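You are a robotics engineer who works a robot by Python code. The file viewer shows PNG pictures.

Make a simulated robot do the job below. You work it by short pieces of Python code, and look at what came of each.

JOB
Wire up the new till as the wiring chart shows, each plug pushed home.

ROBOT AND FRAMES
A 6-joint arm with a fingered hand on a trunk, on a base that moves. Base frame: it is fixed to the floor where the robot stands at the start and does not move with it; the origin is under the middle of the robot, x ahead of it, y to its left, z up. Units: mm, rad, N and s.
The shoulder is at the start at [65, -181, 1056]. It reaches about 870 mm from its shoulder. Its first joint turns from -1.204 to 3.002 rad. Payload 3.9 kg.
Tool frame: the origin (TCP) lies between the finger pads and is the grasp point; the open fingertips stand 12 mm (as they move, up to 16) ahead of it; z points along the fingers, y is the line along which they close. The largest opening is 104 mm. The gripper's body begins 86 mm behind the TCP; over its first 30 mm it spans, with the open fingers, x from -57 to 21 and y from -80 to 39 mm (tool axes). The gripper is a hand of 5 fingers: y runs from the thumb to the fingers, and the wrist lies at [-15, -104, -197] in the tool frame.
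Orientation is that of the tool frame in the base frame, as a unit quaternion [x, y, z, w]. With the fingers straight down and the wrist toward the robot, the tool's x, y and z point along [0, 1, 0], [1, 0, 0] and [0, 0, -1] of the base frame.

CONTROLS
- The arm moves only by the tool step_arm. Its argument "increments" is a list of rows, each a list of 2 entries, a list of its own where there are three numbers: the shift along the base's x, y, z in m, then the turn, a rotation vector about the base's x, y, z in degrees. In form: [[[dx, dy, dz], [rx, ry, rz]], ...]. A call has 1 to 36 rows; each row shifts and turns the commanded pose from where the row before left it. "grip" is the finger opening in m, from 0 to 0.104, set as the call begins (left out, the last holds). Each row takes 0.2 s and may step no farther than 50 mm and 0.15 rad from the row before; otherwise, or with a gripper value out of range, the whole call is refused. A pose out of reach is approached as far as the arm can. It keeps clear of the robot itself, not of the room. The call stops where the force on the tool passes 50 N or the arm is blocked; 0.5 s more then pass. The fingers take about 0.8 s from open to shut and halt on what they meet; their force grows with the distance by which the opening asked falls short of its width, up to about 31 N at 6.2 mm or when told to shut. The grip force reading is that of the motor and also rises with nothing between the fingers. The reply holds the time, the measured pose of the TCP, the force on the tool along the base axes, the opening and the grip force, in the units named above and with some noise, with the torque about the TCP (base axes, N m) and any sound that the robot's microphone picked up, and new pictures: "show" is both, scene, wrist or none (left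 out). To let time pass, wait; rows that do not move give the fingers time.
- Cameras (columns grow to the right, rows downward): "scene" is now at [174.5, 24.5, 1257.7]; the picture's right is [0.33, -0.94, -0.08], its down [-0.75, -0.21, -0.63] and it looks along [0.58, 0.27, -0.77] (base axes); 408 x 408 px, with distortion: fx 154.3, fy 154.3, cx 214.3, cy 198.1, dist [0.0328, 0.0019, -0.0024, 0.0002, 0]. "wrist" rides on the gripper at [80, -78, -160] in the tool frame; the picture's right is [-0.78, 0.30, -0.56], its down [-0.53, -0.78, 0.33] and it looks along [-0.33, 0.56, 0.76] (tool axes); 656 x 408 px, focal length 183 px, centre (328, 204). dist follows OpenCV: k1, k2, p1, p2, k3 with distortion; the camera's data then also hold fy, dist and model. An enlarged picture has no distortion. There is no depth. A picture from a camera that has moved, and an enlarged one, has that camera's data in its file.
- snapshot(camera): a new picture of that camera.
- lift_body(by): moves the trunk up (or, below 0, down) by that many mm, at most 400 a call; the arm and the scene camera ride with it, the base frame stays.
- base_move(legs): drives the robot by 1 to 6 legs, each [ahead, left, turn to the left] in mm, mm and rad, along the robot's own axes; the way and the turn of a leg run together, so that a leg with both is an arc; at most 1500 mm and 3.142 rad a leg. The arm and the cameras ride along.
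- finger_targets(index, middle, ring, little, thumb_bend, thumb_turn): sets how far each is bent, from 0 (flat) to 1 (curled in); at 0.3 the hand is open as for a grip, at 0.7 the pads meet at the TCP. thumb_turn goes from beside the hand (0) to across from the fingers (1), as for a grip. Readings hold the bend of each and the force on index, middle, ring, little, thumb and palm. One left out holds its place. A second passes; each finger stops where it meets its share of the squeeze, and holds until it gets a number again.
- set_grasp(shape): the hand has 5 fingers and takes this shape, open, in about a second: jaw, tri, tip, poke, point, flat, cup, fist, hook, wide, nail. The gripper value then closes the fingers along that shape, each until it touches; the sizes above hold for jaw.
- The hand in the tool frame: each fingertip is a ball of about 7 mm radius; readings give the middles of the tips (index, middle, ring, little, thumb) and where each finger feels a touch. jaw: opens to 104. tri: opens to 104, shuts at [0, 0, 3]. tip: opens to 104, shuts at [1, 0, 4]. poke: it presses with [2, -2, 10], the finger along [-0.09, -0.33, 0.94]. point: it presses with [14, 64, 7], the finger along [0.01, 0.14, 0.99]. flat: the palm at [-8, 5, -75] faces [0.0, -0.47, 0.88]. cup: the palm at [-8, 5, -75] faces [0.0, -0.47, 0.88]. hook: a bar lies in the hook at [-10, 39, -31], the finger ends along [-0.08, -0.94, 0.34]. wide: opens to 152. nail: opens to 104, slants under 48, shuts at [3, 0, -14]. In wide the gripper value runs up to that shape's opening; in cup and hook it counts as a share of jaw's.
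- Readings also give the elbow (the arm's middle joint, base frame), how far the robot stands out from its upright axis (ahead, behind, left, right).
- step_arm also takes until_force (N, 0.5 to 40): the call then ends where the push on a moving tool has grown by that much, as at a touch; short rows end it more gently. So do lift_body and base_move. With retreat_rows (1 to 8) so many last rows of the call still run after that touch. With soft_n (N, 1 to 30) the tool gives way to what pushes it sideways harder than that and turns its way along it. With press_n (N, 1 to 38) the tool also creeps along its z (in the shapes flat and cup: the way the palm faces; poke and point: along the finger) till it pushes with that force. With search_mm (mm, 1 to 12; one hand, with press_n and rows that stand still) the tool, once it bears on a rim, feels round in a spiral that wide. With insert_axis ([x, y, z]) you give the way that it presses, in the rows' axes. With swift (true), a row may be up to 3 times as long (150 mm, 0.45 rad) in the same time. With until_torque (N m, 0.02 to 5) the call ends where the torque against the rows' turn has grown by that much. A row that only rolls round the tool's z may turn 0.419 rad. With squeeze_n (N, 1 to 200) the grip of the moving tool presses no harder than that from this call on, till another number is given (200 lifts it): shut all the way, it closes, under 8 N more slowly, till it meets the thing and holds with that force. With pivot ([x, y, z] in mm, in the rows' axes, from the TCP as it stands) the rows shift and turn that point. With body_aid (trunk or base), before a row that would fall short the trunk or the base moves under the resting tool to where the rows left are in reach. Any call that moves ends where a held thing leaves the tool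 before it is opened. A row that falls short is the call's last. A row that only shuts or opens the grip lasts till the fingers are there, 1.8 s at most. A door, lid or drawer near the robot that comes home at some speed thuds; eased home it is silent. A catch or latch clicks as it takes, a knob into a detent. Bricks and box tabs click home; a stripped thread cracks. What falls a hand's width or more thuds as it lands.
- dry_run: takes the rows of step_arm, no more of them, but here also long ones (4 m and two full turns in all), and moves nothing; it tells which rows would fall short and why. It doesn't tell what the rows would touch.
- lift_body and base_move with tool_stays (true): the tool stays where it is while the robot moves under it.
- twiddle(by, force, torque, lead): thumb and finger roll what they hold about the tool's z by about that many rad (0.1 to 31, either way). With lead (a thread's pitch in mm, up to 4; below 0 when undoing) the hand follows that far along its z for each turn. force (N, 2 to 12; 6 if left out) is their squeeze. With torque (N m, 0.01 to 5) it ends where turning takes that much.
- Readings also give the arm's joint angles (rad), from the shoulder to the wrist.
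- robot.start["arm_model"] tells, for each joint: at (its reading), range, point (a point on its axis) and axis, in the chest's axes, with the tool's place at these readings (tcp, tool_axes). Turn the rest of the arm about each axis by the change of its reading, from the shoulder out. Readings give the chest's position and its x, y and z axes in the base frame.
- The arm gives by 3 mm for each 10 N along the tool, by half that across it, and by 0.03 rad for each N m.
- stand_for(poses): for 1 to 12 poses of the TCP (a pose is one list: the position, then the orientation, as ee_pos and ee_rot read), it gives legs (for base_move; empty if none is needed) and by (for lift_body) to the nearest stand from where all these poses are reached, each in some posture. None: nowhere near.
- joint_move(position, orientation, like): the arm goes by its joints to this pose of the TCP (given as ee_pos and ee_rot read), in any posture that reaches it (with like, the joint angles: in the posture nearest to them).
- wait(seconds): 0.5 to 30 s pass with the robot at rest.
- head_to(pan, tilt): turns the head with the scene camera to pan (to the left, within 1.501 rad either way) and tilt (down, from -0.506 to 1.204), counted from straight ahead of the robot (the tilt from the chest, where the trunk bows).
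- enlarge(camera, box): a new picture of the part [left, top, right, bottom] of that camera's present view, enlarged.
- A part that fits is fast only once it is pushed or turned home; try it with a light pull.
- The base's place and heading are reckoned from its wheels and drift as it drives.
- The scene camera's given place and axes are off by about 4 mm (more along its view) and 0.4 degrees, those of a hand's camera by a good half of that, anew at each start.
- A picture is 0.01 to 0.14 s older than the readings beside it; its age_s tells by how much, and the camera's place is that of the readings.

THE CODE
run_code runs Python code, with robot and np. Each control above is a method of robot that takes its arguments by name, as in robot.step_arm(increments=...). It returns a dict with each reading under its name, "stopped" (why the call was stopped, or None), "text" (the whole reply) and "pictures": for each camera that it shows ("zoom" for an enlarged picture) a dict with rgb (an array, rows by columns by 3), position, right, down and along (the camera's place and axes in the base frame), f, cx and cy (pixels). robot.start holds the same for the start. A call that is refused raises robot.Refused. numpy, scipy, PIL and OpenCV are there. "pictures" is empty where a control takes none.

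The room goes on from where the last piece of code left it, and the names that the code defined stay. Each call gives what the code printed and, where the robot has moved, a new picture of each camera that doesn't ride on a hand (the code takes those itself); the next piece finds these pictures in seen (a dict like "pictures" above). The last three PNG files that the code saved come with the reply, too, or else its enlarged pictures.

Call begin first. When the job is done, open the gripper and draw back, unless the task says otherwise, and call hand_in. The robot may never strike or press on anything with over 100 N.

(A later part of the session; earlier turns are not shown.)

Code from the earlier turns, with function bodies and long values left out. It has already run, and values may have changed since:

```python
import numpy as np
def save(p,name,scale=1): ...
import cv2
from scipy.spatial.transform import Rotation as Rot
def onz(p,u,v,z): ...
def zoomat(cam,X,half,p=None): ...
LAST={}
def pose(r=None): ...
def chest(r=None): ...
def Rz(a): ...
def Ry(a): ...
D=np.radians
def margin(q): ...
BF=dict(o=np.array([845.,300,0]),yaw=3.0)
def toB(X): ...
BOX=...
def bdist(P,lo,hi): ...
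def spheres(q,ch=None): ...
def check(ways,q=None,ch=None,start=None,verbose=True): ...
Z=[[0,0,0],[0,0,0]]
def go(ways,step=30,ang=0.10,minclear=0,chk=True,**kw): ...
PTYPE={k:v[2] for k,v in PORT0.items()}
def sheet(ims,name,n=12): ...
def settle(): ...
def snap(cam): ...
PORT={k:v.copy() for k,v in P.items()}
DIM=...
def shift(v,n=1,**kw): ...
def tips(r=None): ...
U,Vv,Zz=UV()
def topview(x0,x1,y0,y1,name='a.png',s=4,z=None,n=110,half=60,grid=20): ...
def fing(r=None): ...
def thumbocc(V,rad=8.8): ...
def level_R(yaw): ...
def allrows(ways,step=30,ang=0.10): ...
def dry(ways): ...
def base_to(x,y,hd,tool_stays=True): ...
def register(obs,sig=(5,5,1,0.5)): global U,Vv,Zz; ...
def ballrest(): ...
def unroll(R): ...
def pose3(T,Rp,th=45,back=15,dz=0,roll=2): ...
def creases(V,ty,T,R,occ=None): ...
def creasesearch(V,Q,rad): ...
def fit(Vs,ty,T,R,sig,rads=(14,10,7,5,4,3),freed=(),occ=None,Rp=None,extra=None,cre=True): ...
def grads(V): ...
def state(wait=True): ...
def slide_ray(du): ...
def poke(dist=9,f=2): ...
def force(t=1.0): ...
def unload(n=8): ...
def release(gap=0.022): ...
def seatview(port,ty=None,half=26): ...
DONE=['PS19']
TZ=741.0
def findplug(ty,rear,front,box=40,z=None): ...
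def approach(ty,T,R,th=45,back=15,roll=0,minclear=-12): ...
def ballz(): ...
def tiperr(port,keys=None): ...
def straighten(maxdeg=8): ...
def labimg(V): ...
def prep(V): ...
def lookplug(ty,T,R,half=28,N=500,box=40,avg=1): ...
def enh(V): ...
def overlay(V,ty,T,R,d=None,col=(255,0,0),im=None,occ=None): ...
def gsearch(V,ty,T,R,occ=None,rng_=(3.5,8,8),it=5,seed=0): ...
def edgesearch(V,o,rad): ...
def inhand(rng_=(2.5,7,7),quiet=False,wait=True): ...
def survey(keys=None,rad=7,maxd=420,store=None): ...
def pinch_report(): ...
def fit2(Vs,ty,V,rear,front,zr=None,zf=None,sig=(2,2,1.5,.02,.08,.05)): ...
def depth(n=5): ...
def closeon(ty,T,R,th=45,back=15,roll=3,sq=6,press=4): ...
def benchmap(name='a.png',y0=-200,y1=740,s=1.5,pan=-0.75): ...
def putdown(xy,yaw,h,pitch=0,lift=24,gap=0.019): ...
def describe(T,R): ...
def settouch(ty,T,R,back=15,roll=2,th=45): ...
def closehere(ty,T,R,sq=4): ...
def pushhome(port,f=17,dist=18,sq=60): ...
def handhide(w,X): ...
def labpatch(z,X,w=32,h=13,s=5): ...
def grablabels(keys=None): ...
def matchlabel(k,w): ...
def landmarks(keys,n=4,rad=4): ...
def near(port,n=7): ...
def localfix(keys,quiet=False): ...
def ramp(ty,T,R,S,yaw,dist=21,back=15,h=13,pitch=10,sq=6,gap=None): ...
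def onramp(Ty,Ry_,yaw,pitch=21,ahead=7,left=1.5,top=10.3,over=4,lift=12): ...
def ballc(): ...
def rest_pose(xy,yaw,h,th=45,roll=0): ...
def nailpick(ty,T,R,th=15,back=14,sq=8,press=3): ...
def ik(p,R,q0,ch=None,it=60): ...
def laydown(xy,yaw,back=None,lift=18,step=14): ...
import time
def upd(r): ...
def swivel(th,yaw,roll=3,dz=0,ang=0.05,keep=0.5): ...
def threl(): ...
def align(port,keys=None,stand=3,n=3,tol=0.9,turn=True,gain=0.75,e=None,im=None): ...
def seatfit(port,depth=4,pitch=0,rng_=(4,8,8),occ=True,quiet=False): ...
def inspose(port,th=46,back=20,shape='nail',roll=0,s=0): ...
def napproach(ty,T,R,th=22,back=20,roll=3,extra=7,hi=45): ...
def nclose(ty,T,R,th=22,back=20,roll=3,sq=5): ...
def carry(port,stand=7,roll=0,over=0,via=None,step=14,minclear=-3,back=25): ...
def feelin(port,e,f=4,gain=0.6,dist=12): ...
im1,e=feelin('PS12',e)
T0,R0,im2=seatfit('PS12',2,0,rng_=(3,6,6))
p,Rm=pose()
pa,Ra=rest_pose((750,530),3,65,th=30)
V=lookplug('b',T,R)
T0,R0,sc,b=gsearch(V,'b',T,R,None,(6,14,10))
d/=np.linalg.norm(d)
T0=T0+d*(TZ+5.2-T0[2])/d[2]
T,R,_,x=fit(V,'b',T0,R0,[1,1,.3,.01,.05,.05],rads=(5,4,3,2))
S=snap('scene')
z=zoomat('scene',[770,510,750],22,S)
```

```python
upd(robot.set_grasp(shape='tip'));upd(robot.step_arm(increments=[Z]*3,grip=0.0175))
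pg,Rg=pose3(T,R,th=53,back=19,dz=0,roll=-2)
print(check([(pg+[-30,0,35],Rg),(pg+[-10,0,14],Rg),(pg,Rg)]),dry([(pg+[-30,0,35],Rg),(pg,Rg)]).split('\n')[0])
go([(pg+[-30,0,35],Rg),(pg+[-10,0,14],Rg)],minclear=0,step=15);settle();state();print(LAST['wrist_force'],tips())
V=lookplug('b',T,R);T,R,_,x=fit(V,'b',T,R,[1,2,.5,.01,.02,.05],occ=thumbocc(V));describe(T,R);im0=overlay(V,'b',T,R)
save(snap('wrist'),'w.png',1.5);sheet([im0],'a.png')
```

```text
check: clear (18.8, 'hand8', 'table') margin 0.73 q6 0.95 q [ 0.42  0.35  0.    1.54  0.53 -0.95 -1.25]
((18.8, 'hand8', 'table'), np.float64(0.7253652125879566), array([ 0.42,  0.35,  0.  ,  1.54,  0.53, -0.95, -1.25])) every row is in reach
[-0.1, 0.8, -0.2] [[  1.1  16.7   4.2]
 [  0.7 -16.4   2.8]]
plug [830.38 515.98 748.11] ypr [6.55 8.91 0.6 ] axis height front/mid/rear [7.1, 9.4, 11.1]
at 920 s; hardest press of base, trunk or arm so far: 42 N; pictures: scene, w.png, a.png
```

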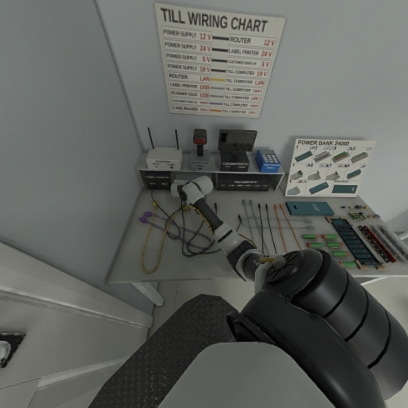

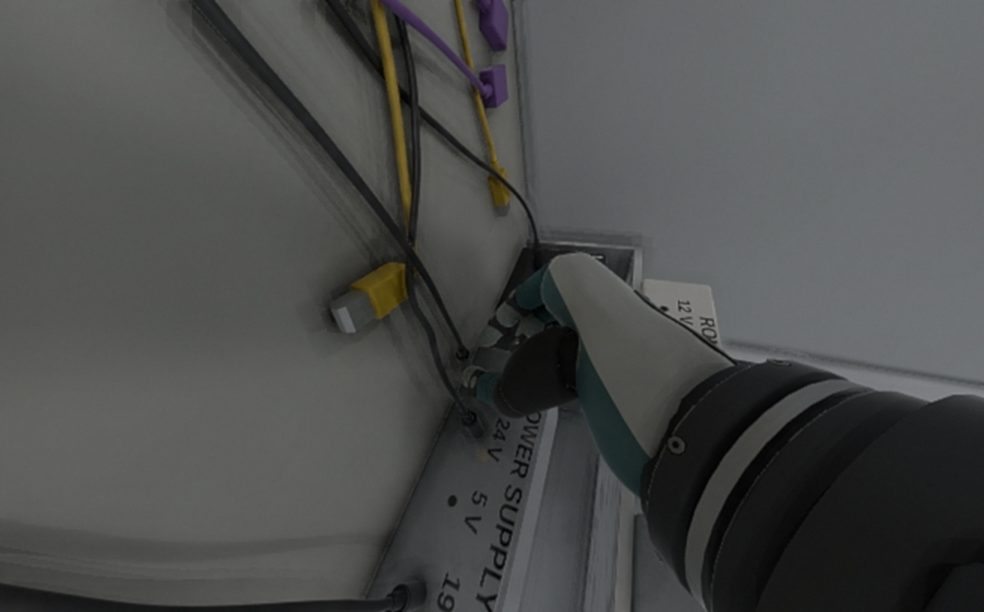

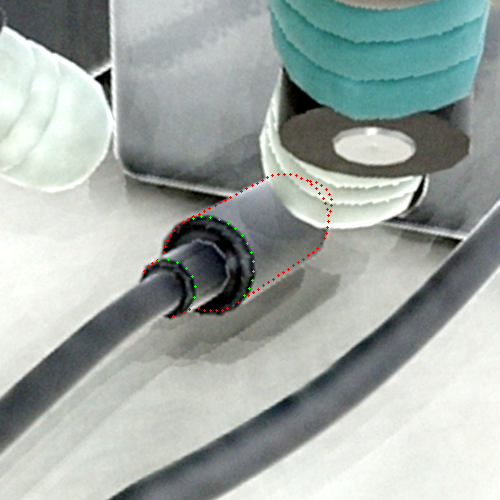

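```python
T[2]-=0.8
pg,Rg=pose3(T,R,th=53,back=19.5,dz=0,roll=-1)
go((pg+[0,0,4]-Rg[:,1]*tips().mean(0)[1],Rg),chk=False,step=6)
r=shift([0,0,-7],9,until_force=1.5);state();print('balls',ballz(),r['finger forces'],r.get('touch'))
closehere('b',T,R,sq=5);d=depth(2)
im1,V=inhand(rng_=(3,6,8));print('threl',threl())
sheet([im1],'a.png')
```

```text
>> 922.5 stopped in row 7: the force on the tool changed by as much as was asked; the commanded pos {}
balls [7.3, 9.8] [0.1, 0.0, 0.1, 0.0, 0.1, 0.1] None
t 924.3 gap 9.0 gf 2.8 ff [3.4, 0.1, 0.0, 0.0, 3.2, 0.0] tips [[1.5, 10.2, 4.0], [0.2, -11.6, 2.7]] touch [0.8, 4.8, 4.3] [-0.6, -5.3, 3.2]
touch [[1.2, 4.6, 4.3], [0.6, -6.2, 2.4]] depth [0.34 0.47] mean 0.40 gf 3.0
in hand: score 0.76 pinch [-19.87   0.32  -1.16] ypr [ 7.58 10.15  0.82] moved [ 0.7 -0.1  1.5  1.3  0. ]
threl 54.25746012969955
at 926 s; hardest press of base, trunk or arm so far: 42 N; pictures: scene, a.png
```

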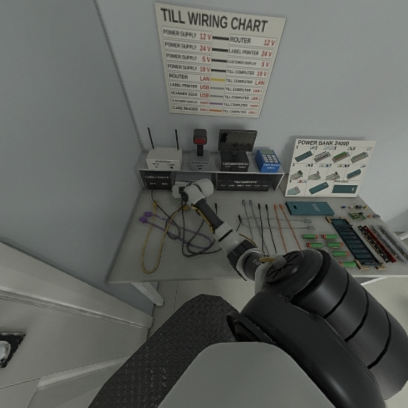

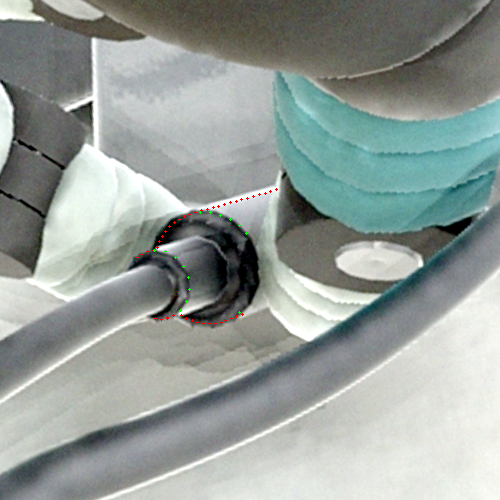

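```python
upd(robot.step_arm(increments=[Z]*2,grip=0.0,squeeze_n=18));fing()
shift(-U*8+Zz*6,2);shift(-U*8+Zz*14,2,hold=1);fing()
im0,V=inhand(rng_=(3,6,6));print('threl',threl())
carry('PS12',roll=-4)
im1,e=tiperr('PS12');print('threl',threl())
im2,e=align('PS12',e=e,im=im1);fing()
sheet([im0,im2],'a.png')
```

```text
t 926.7 gap 5.2 gf 8.1 ff [7.9, 0.0, 0.0, 0.0, 7.6, 0.0] tips [[1.1, 9.4, 4.2], [-0.3, -10.5, 2.6]] touch [0.8, 4.5, 4.7] [0.4, -6.3, 2.5]
t 928.2 gap 5.4 gf 7.6 ff [7.6, 0.0, 0.0, 0.0, 7.6, 0.0] tips [[1.1, 9.4, 4.2], [-0.3, -10.5, 2.6]] touch [0.4, 4.9, 3.9] [-0.6, -6.0, 3.5]
in hand: score 0.85 pinch [-19.58   0.29  -0.56] ypr [5.59 8.66 0.55] moved [-0.4  0.4 -1.5 -2.1  0. ]
threl 52.74532274145449
t 931.3 gap 5.1 gf 7.3 ff [7.5, 0.1, 0.0, 0.1, 7.5, 0.1] tips [[1.1, 9.4, 4.2], [0.3, -12.3, 2.4]] touch [0.5, 5.2, 3.7] [0.3, -6.2, 3.0]
in hand: score 0.79 pinch [-19.85  -0.11  -0.72] ypr [ 3.47  0.22 -2.29] moved [ 0.6 -0.  -0.2  0.4  0. ]
  local ['PS24*', 'PS5'] [-0.27 -0.04 -0.54] rms 0.19
  tip error [-7.53  0.56 -0.6 ]
threl 52.739696556853175
in hand: score 0.83 pinch [-19.25  -0.03  -0.77] ypr [ 4.17  0.3  -2.25] moved [-0.2  0.1  0.3  1.6  0. ]
  local ['PS24*', 'PS5', 'P24*'] [-0.33 -0.26  1.25] rms 0.25
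  tip error [-3.68  0.47  0.74]
t 933.3 gap 5.1 gf 8.3 ff [7.4, 0.1, 0.1, 0.0, 7.6, 0.1] tips [[1.1, 9.4, 4.2], [0.3, -12.3, 2.4]] touch [0.9, 5.3, 3.0] [-0.7, -6.9, 3.1]
at 933 s; hardest press of base, trunk or arm so far: 42 N; pictures: scene, a.png
```

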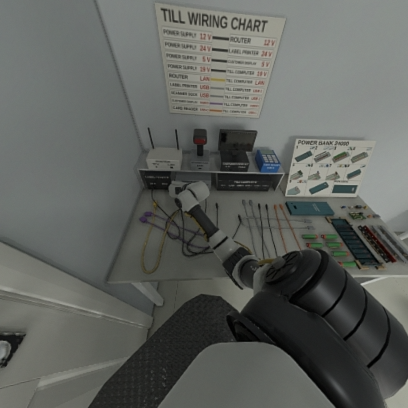

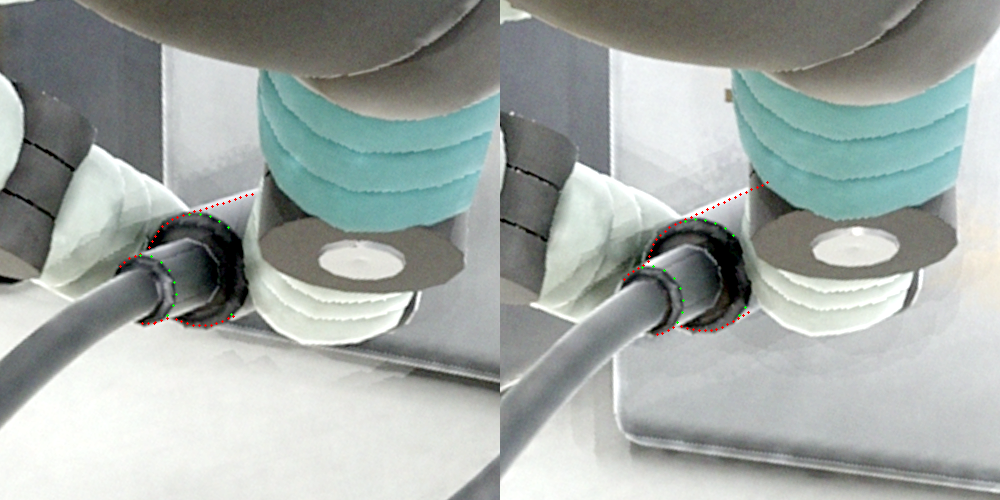

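```python
upd(robot.step_arm(increments=[Z]*2,grip=0.0,squeeze_n=36));fing()
im2,e=tiperr('PS12',keys=['PS24','PS5','PS19','PUSB']);fing()
localfix(['P24','PS24','PS5'])
sheet([im2],'a.png')
```

```text
t 933.9 gap 5.4 gf 14.0 ff [13.0, 0.0, 0.0, 0.0, 13.0, 0.0] tips [[1.1, 9.4, 4.2], [0.2, -11.2, 3.4]] touch [1.7, 5.4, 3.6] [0.4, -6.3, 2.5]
in hand: score 0.84 pinch [-18.19  -0.03  -1.03] ypr [ 3.11  0.13 -2.46] moved [-0.6  0.1 -0.3 -0.9  0. ]
  local ['PS24*', 'PS5'] [ 0.1  -0.22  1.2 ] rms 0.10
  tip error [-4.58  0.32  0.83]
t 934.4 gap 3.8 gf 13.8 ff [13.2, 0.1, 0.0, 0.0, 13.2, 0.1] tips [[0.9, 8.9, 4.5], [0.2, -11.2, 3.4]] touch [0.4, 5.2, 4.6] [0.2, -6.1, 3.2]
  local ['P24*', 'PS24*', 'PS5'] [-0.27 -0.22  1.28] rms 0.24
at 934 s; hardest press of base, trunk or arm so far: 42 N; pictures: scene, a.png
```

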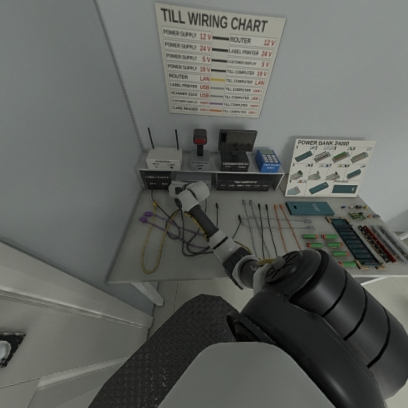

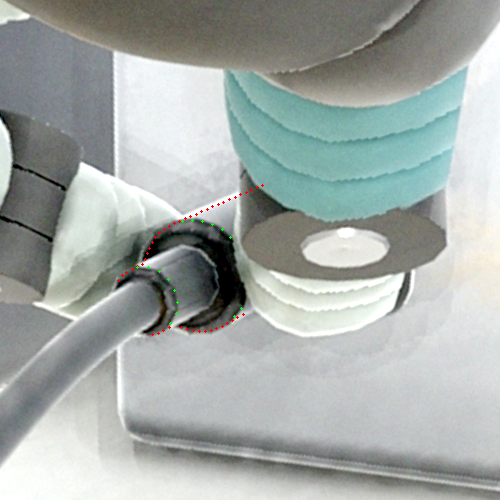

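```python
im1,e=feelin('PS12',e,f=3);fing()
T0,R0,im2=seatfit('PS12',2,0,rng_=(3,6,6))
sheet([im1,im2],'a.png')
```

```text
>> 938.0 stopped in row 10: the force on the tool changed by as much as was asked; the commanded po {}
  moved [ 5.61  1.01 -1.1 ] -> depth by hand 1.0 force [-1.01  0.39 -0.69] base [-0.18 -0.23  0.07]
in hand: score 0.80 pinch [-18.12  -0.05  -1.53] ypr [ 3.89 -1.66 -2.46] moved [-0.2 -0.1 -1.8  0.8  0. ]
  local ['PS24*', 'PS5', 'P24*'] [-0.25  0.79  1.28] rms 0.24
  tip error [ 1.38 -0.67 -0.15]
t 939.1 gap 4.5 gf 13.8 ff [13.3, 0.0, 0.1, 0.0, 12.8, 0.0] tips [[1.2, 9.1, 5.2], [0.3, -11.1, 2.5]] touch [0.8, 4.3, 4.3] [0.1, -6.5, 2.7]
seat 0.78 ypr [ 4.   -1.8  -0.02] tip [ 1.06 -0.    1.75] pinch [-18.07  -0.14  -1.58]
at 939 s; hardest press of base, trunk or arm so far: 42 N; pictures: scene, a.png
```

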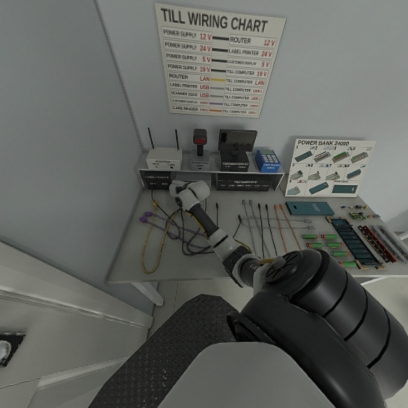

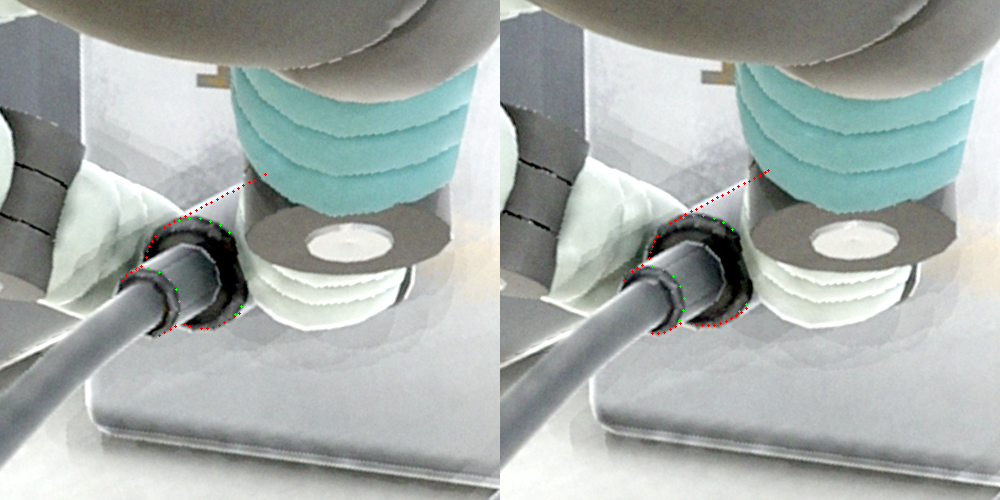

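```python
upd(robot.step_arm(increments=[Z]*2,grip=0.0,squeeze_n=60));fing()
state(False);p0=pose()[0]
r=shift(U*8,10,until_force=6);F=force(0.6);state(False);print('moved',(pose()[0]-p0)@Rz(D(BF['yaw'])),F)
im1,e=tiperr('PS12');fing()
sheet([im1],'a.png')
```

```text
t 939.5 gap 4.5 gf 14.6 ff [13.5, 0.0, 0.0, 0.1, 12.8, 0.0] tips [[1.2, 9.1, 5.2], [0.3, -11.1, 2.5]] touch [1.5, 5.4, 4.1] [0.3, -5.8, 2.5]
  >> 941.8 stopped in row 9: the force on the tool changed by as much as was asked; the commanded pos {}
moved [ 2.38  0.04 -1.74] [-1.73  0.45 -0.28]
in hand: score 0.81 pinch [-17.71  -0.2   -0.76] ypr [ 3.07 -2.37 -2.44] moved [-0.2  0.5 -0.8 -0.8  0. ]
  local ['PS24*', 'PS5', 'P24*'] [-0.22  0.17 -0.32] rms 0.35
  tip error [ 3.07 -0.74 -0.09]
t 942.9 gap 4.3 gf 13.9 ff [14.9, 0.1, 0.0, 0.0, 14.8, 0.1] tips [[1.0, 8.8, 3.8], [0.0, -11.4, 2.8]] touch [0.6, 5.0, 3.6] [1.4, -5.5, 3.8]
at 945 s; hardest press of base, trunk or arm so far: 42 N; pictures: scene, a.png
```

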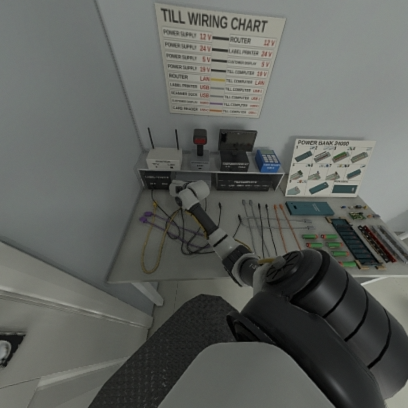

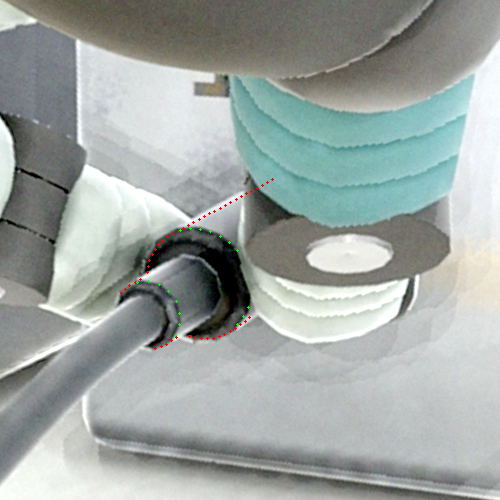

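```python
shift(Zz*1.0,1)
ok,im1,e=pushhome('PS12',f=17,dist=18,sq=60);print(ok)
sheet([im1],'a.png')
```

```text
t 948.6 gap 4.3 gf 14.0 ff [14.7, 0.1, 0.1, 0.0, 14.4, 0.1] tips [[1.0, 8.8, 3.8], [0.9, -11.4, 3.0]] touch [1.0, 4.6, 4.7] [1.2, -6.5, 3.0]
  >> 952.4 stopped in row 16: the force on the tool changed by as much as was asked; the commanded po {'heard': 'snap'}
F [-6.6, -1.4, -0.2]
t 952.4 gap 3.7 gf 31.1 ff [29.9, 0.2, 0.0, 0.0, 30.7, 0.1] tips [[1.0, 8.8, 3.8], [1.2, -9.0, 1.5]] touch [0.6, 5.9, 3.5] [1.3, -5.3, 3.1]
in hand: score 0.75 pinch [-17.89   0.06  -0.62] ypr [ 0.84 -0.56 -1.96] moved [-1.4  0.1  1.3 -2.2  0. ]
  local ['PS24*', 'PS5', 'P24*'] [-0.52 -0.1  -0.73] rms 0.26
  tip error [ 8.59 -0.36 -0.19]
  force [-6.59 -0.75  0.15]
True
at 955 s; hardest press of base, trunk or arm so far: 42 N; pictures: scene, a.png
```

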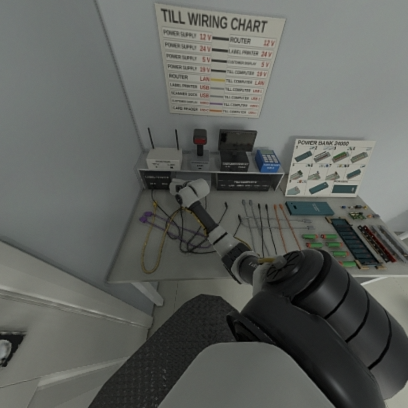

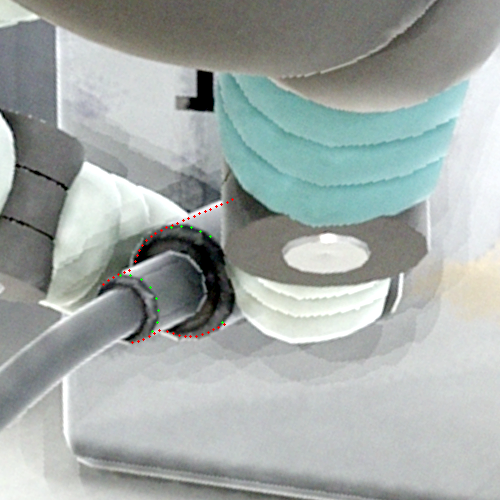

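```python
def finish(port,gap=None,up=35):
    unload();gap=gap or (DIM[PTYPE[port]]['W']+(8 if LAST['shape']=='tip' else 4))/1000
    upd(robot.step_arm(increments=[Z]*3,grip=gap));shift(-U*8+Zz*12,3);shift(-U*22+Zz*(up-12),3,hold=1);state()
    if port not in DONE:DONE.append(port)
    V,_=seatview(port);ty=PTYPE[port];R=Rz(D(BF['yaw']));V=prep(V)
    return [overlay(V,ty,PORT[port],R),enh(V)]
ims=finish('PS12');sheet(ims,'a.png')
pa,Ra=rest_pose((720,480),3,110,th=35)
go([(pa,Ra)],minclear=0);settle();state();save(snap('wrist'),'w.png',1.5)
benchmap('b.png')
```

```text
unloaded [ 0.56  0.62 -0.65]
at 968 s; hardest press of base, trunk or arm so far: 42 N; pictures: scene, a.png, w.png, b.png
```

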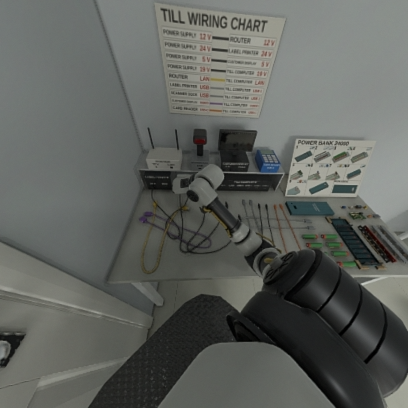

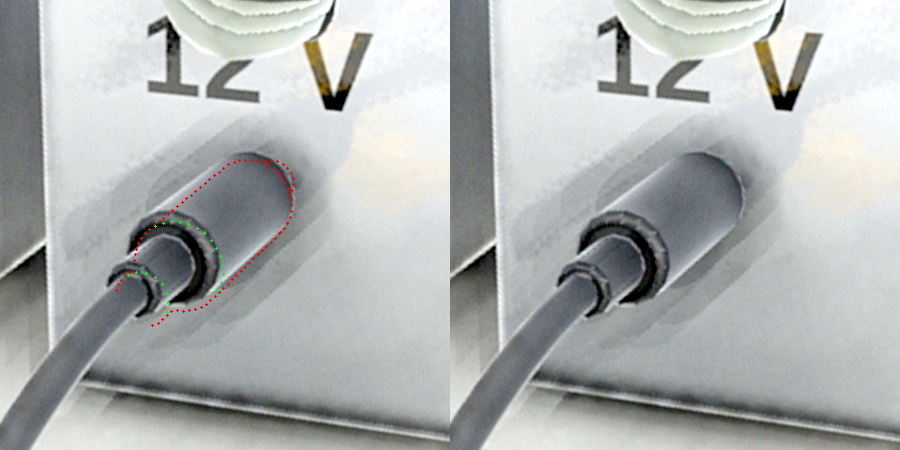

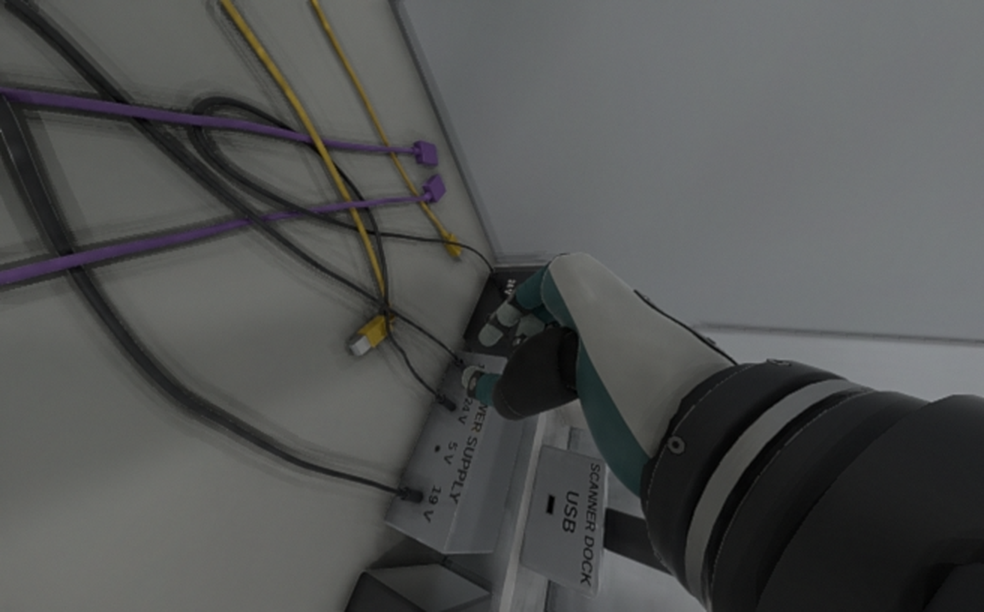

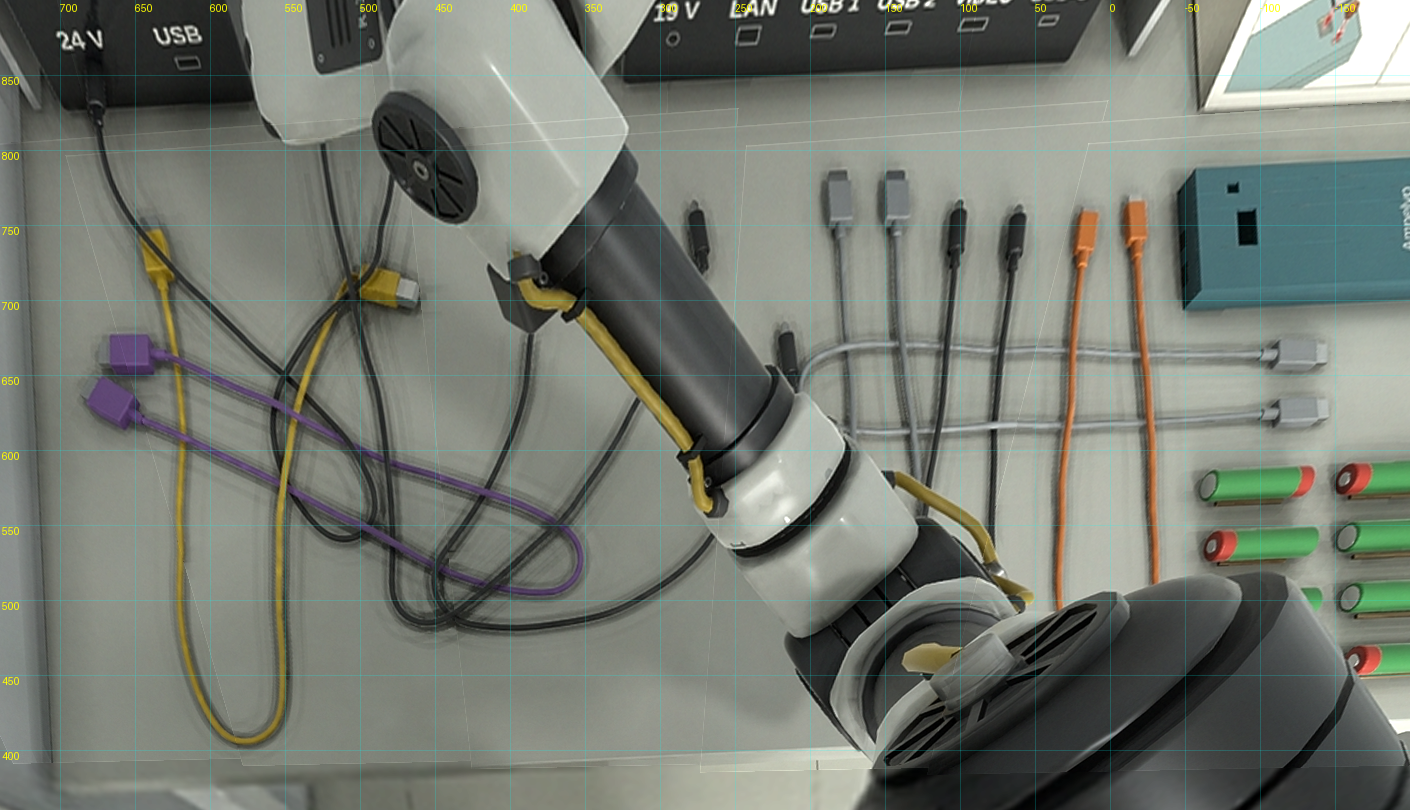

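```python
pa,Ra=rest_pose((640,520),20,110,th=5)
print(dry([(pa,Ra)]).split('\n')[0],check([(pa,Ra)]))
go([(pa,Ra)],minclear=10);settle();state();save(snap('wrist'),'w.png',1.5)
topview(440,740,320,700,'a.png',s=3.5,z=TZ+7)
```

```text
check: clear (65.8, 'elbow', 'table') margin 0.19 q6 1.41 q [ 0.54  0.43  0.    1.91  1.03 -1.82 -0.76]
every row is in reach ((65.8, 'elbow', 'table'), np.float64(0.19055351024919975), array([ 0.54,  0.43,  0.  ,  1.91,  1.03, -1.82, -0.76]))
at 971 s; hardest press of base, trunk or arm so far: 42 N; pictures: scene, w.png, a.png
```

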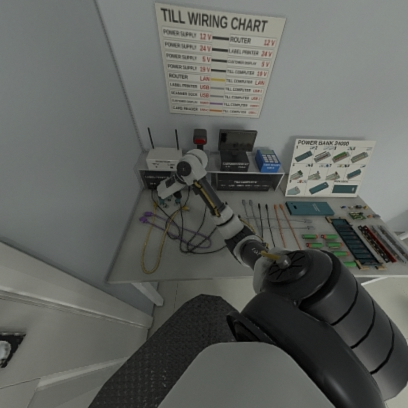

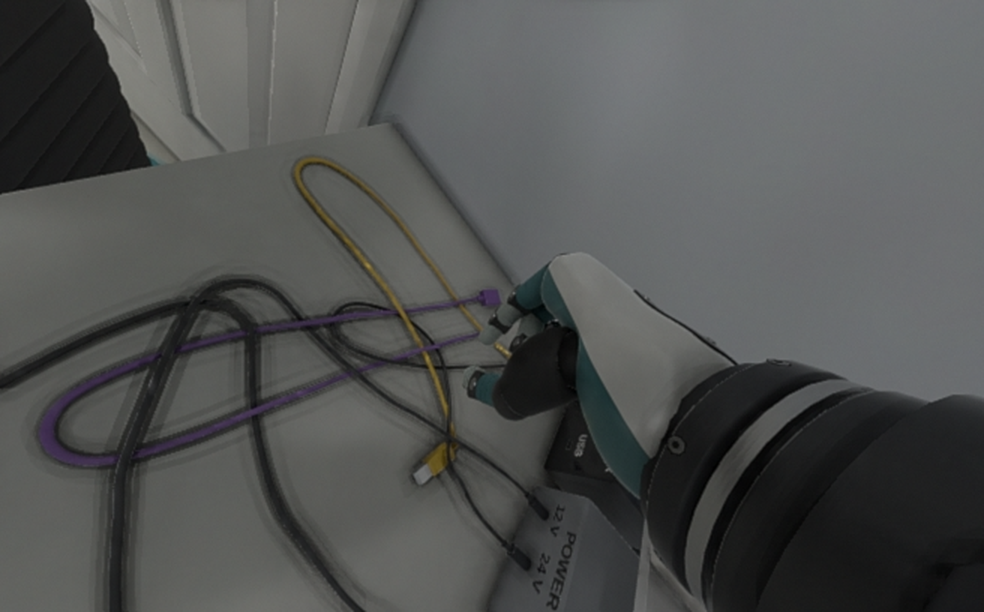

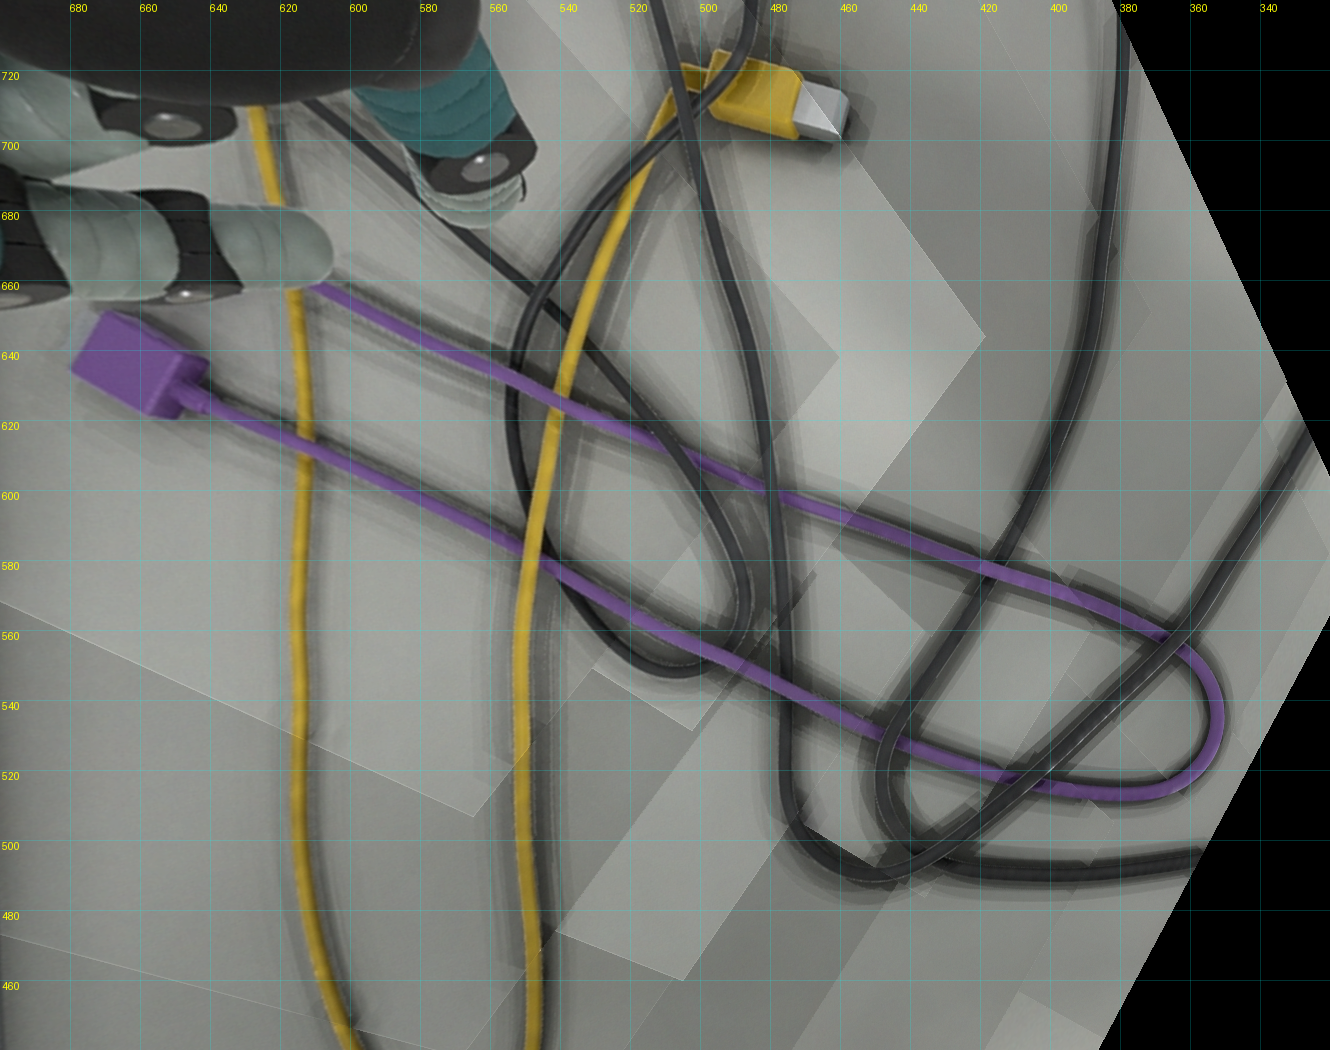

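```python
upd(robot.set_grasp(shape='nail'));upd(robot.step_arm(increments=[Z]*2,grip=0.012))
for yaw,th in ((0,5),(0,12),(10,8),(20,8),(-10,10),(10,15)):
    pa,Ra=rest_pose((535,352),yaw,7.5,th=th,roll=3);ways=[(pa+[0,0,80],Ra),(pa,Ra),(pa+[0,-150,50],Ra),(pa+[0,-330,120],Ra)]
    print(yaw,th,check(ways[:2],verbose=False),dry(ways).split('\n')[0][:200])
print(LAST['trunk travel left (down, up)'],LAST['chest position'],LAST['stands out'])
```

```text
0 5 None would fall short: row 2, 3, 4, 5, 6, 7 (row 2: the arm can't take that pose from this posture; short by 77.0 mm and 0.14 rad; no clear posture reaches the last pose from here; it does with the base -2
0 12 None would fall short: row 2, 3, 4, 5, 6, 7 (row 2: the arm can't take that pose from this posture; short by 79.0 mm and 0.14 rad; no clear posture reaches the last pose from here; it does with the base -3
10 8 None would fall short: row 2, 3, 4, 5, 6, 7 (row 2: the arm can't take that pose from this posture; short by 75.0 mm and 0.07 rad; no clear posture reaches the last pose from here; it does with the base -2
20 8 None would fall short: row 2, 3, 4, 5, 6, 7 (row 2: the arm can't take that pose from this posture; short by 67.0 mm and 0.035 rad; no clear posture reaches the last pose from here; it does with the base -
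-10 10 None would fall short: row 2, 3, 4, 5, 6, 7 (row 2: the arm can't take that pose from this posture; short by 79.0 mm and 0.209 rad; no clear posture reaches the last pose from here; it does with the base -
10 15 None would fall short: row 2, 3, 4, 5, 6, 7 (row 2: the arm can't take that pose from this posture; short by 83.0 mm and 0.105 rad; no clear posture reaches the last pose from here; it does with the base -
[-258.0, 199.0] [110.9, 352.2, 1152.8] [561.0, 311.0, 284.0, 389.0]
at 975 s; hardest press of base, trunk or arm so far: 42 N; pictures: scene
```

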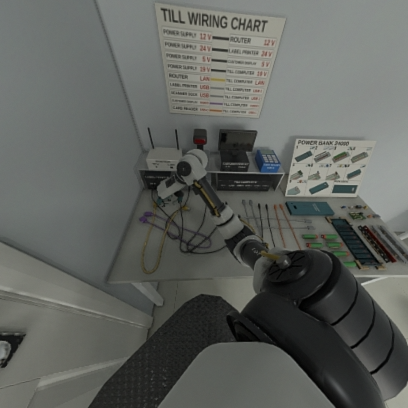

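```python
def chest_for(x,y,hd,dz=0):
    c,C=chest();bx,by,h=LAST['robot x, y, heading'];Rr=Rz(D(hd)-h)
    return np.array([x,y,0])+Rr@(c-[bx,by,0])+[0,0,dz],Rr@C
SEEDS=[np.array(s) for s in ([0.5,0.35,0,1.5,0.5,-0.95,-1.25],[0.3,0.7,0,1.8,0.9,-1.5,-0.7],[0.7,0.3,0,1.0,0.8,-1.4,-1.5])]
def rate(poses,x,y,hd,dz=0):
    ch=chest_for(x,y,hd,dz);worst=9;qs=[];q=None
    for p_,R_ in poses:
        qn=ik(p_,R_,q,ch) if q is not None else None
        for s in SEEDS:
            if qn is None: qn=ik(p_,R_,s,ch,it=40)
        if qn is None: return -9,None
        q=qn;S,N=spheres(q,ch);P=toB(S[:,:3]);arm=[i for i,n in enumerate(N) if n in('upper','fore','elbow','wristcap')]
        cl=min((bdist(P[arm],lo,hi)-S[arm,3]).min() for lo,hi in BOX.values())
        worst=min(worst,margin(q),q[1]-0.0,abs(q[5])-0.25,q[3]-0.35,(cl-5)/60);qs.append(q)
    return worst,qs
def standsearch(poses,xs=(-60,0,50,105),ys=(0,80,160,240,315,350),hs=(0,13,26,40),n=6,dz=0):
    out=[]
    for x in xs:
        for y in ys:
            for h in hs:
                w,qs=rate(poses,x,y,h,dz)
                if w>0: out.append((round(w,2),x,y,h))
    out.sort(reverse=True);print(out[:n]);return out
pa,Ra=rest_pose((535,352),5,7.5,th=8,roll=3)
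poses=[(pa,Ra),(pa+[0,-150,50],Ra),(pa+[0,-330,120],Ra),(pa+[-90,-170,10],Ra)]
t=time.time();o=standsearch(poses,xs=(-120,-60,0,50));print(time.time()-t)
r=robot.stand_for(poses=[list(p_)+list(Rot.from_matrix(R_).as_quat()) for p_,R_ in poses]);print(r['text'])
```

```text
[(np.float64(0.37), -60, 350, 26), (np.float64(0.28), -60, 315, 26), (np.float64(0.28), -120, 315, 26), (np.float64(0.21), -120, 350, 26), (np.float64(0.13), -120, 80, 40), (np.float64(0.12), -120, 240, 26)]
7.141621351242065
legs: [[0.0, 0.0, -0.524]]
by: 100.0
at 975 s; hardest press of base, trunk or arm so far: 42 N; pictures: scene
```

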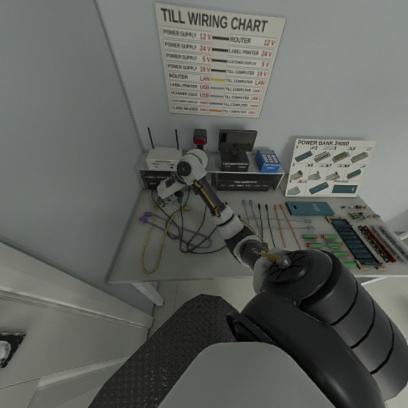

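```python
print(LAST['chest axes'])
for dz in (60,120):
    print(dz);o=standsearch(poses,xs=(-60,0,50,105),ys=(160,240,315),hs=(0,13,26),dz=dz)
print(rate(poses,-60,315,26))
```

```text
[[0.7266, 0.6788, -0.1065], [-0.6824, 0.7309, 0.0028], [0.0798, 0.0707, 0.9943]]
60
[(np.float64(0.25), -60, 315, 26), (np.float64(0.08), -60, 240, 26), (np.float64(0.03), 0, 240, 26)]
120
[(np.float64(0.22), -60, 315, 26), (np.float64(0.19), 0, 315, 26), (np.float64(0.07), -60, 240, 26), (np.float64(0.02), 0, 240, 26)]
(np.float64(0.2769606623457667), [array([ 0.54,  0.28,  0.  ,  1.52,  0.87, -1.55, -1.15]), array([ 0.37,  0.79,  0.  ,  1.65,  1.38, -1.46, -1.12]), array([ 0.15,  1.38,  0.  ,  1.4 ,  2.05, -1.34, -1.49]), array([-0.1 ,  1.06,  0.  ,  1.94,  1.54, -1.04, -1.07])])
at 975 s; hardest press of base, trunk or arm so far: 42 N; pictures: none, as the robot has not moved
```

```python
r=robot.head_to(pan=1.5,tilt=0.8);a=r['pictures']['scene']['rgb'].copy()
r=robot.head_to(pan=-1.5,tilt=0.8);b=r['pictures']['scene']['rgb'].copy()
robot.head_to(pan=-0.5,tilt=0.75)
sheet([cv2.resize(a,(612,612)),cv2.resize(b,(612,612))],'a.png')
pa,Ra=rest_pose((535,352),5,7.5,th=8,roll=3)
def P_(xy,yaw,h,th=8,roll=0): return rest_pose(xy,yaw,h,th=th,roll=roll)
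poses=[(pa,Ra),P_((535,200),-5,60),P_((535,20),-15,120),P_((450,180),0,20)]
o=standsearch(poses,xs=(-60,-20,20,60),ys=(240,280,315,350),hs=(10,18,26,33),dz=0)
o=standsearch(poses,xs=(-20,20,60),ys=(280,315,350),hs=(10,18,26,33),dz=80)
```

```text
[(np.float64(0.16), -60, 350, 18), (np.float64(0.15), -20, 350, 18), (np.float64(0.08), -60, 315, 18), (np.float64(0.05), -20, 315, 18)]
[(np.float64(0.13), -20, 350, 18), (np.float64(0.11), 20, 350, 18), (np.float64(0.05), -20, 315, 18), (np.float64(0.02), 20, 315, 18)]
at 982 s; hardest press of base, trunk or arm so far: 42 N; pictures: scene, a.png
```

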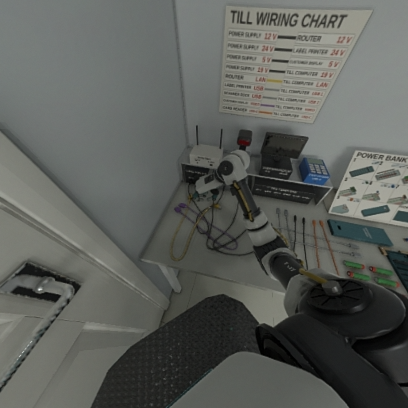

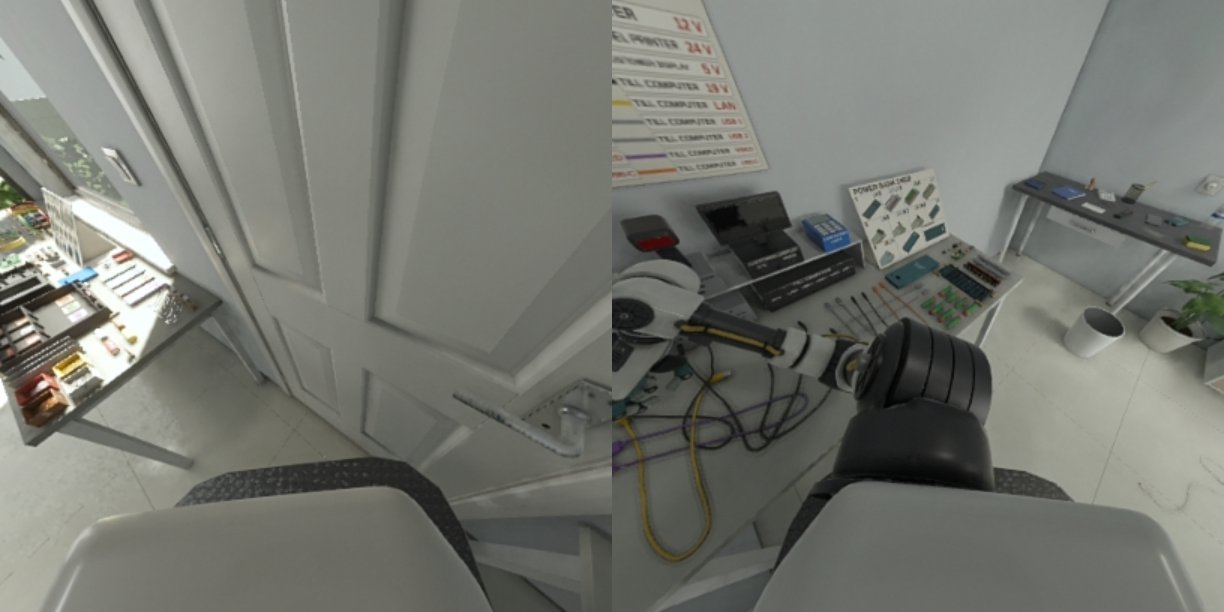

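```python
r=robot.head_to(pan=1.5,tilt=0.8);S=snap('scene')
print(onz(S,218/1.5,300/1.5,740),onz(S,25/1.5,445/1.5,740),'leg foot',onz(S,190/1.5,465/1.5,0),'base corners',[onz(S,u/1.5,v/1.5,250).round() for u,v in ((195,485),(235,470),(365,458),(410,460),(455,515))])
print('door foot',onz(S,290/1.5,395/1.5,0),onz(S,365/1.5,452/1.5,0))
robot.head_to(pan=-0.5,tilt=0.75);upd(robot.wait(seconds=0.5))
poses=[(pa,Ra),P_((535,300),5,60)]
o=standsearch(poses,xs=(-60,-20,20,60),ys=(160,220,280),hs=(20,26,33,40),dz=0,n=10)
```

```text
[-674.57  635.27  740.  ] [-644.71   57.36  740.  ] leg foot [-675.12  107.61    0.  ] base corners [array([-458.,  150.,  250.]), array([-369.,  274.,  250.]), array([ 16., 621., 250.]), array([152., 721., 250.]), array([324., 672., 250.])]
door foot [-504.93  654.11    0.  ] [-13.07 681.01   0.  ]
[(np.float64(0.6), -60, 280, 40), (np.float64(0.51), -20, 280, 40), (np.float64(0.41), -60, 220, 40), (np.float64(0.39), -20, 220, 40), (np.float64(0.38), -60, 280, 33), (np.float64(0.37), -20, 280, 33), (np.float64(0.36), 20, 280, 40), (np.float64(0.35), 20, 280, 33), (np.float64(0.35), 20, 220, 40), (np.float64(0.29), 60, 280, 33)]
at 987 s; hardest press of base, trunk or arm so far: 42 N; pictures: scene
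```

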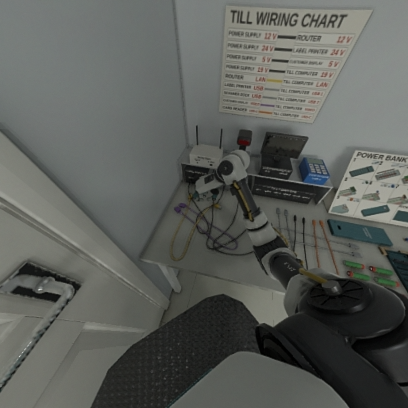

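```python
base_to(-10,270,38,tool_stays=False);state()
pa,Ra=rest_pose((535,352),3,7.5,th=8,roll=3)
print(dry([(pa+[0,0,80],Ra),(pa,Ra)]).split('\n')[0],check([(pa+[0,0,80],Ra),(pa,Ra)]))
go([(pa+[0,0,70],Ra)],minclear=5);settle();state()
ob=[];survey(keys=[k for k in PORT if k not in DONE],store=ob,maxd=480);print([o[0] for o in ob])
save(snap('wrist'),'w.png',1.5)
topview(460,620,280,460,'a.png',s=5,z=TZ+3)
```

```text
[-13.9, 271.4, 0.667] [0.532, 0.417, 0.0, 1.939, 1.018, -1.822, -0.756] [332.8, 142.8, 886.2] [532.1, 395.7, 853.1]
check: clear (2.8, 'hand8', 'table') margin 0.30 q6 1.35 q [ 0.21  0.5   0.    1.87  0.94 -1.35 -0.82]
every row is in reach ((2.8, 'hand8', 'table'), np.float64(0.3015565576732655), array([ 0.21,  0.5 ,  0.  ,  1.87,  0.94, -1.35, -0.82]))
[]
at 992 s; hardest press of base, trunk or arm so far: 42 N; pictures: scene, w.png, a.png
```

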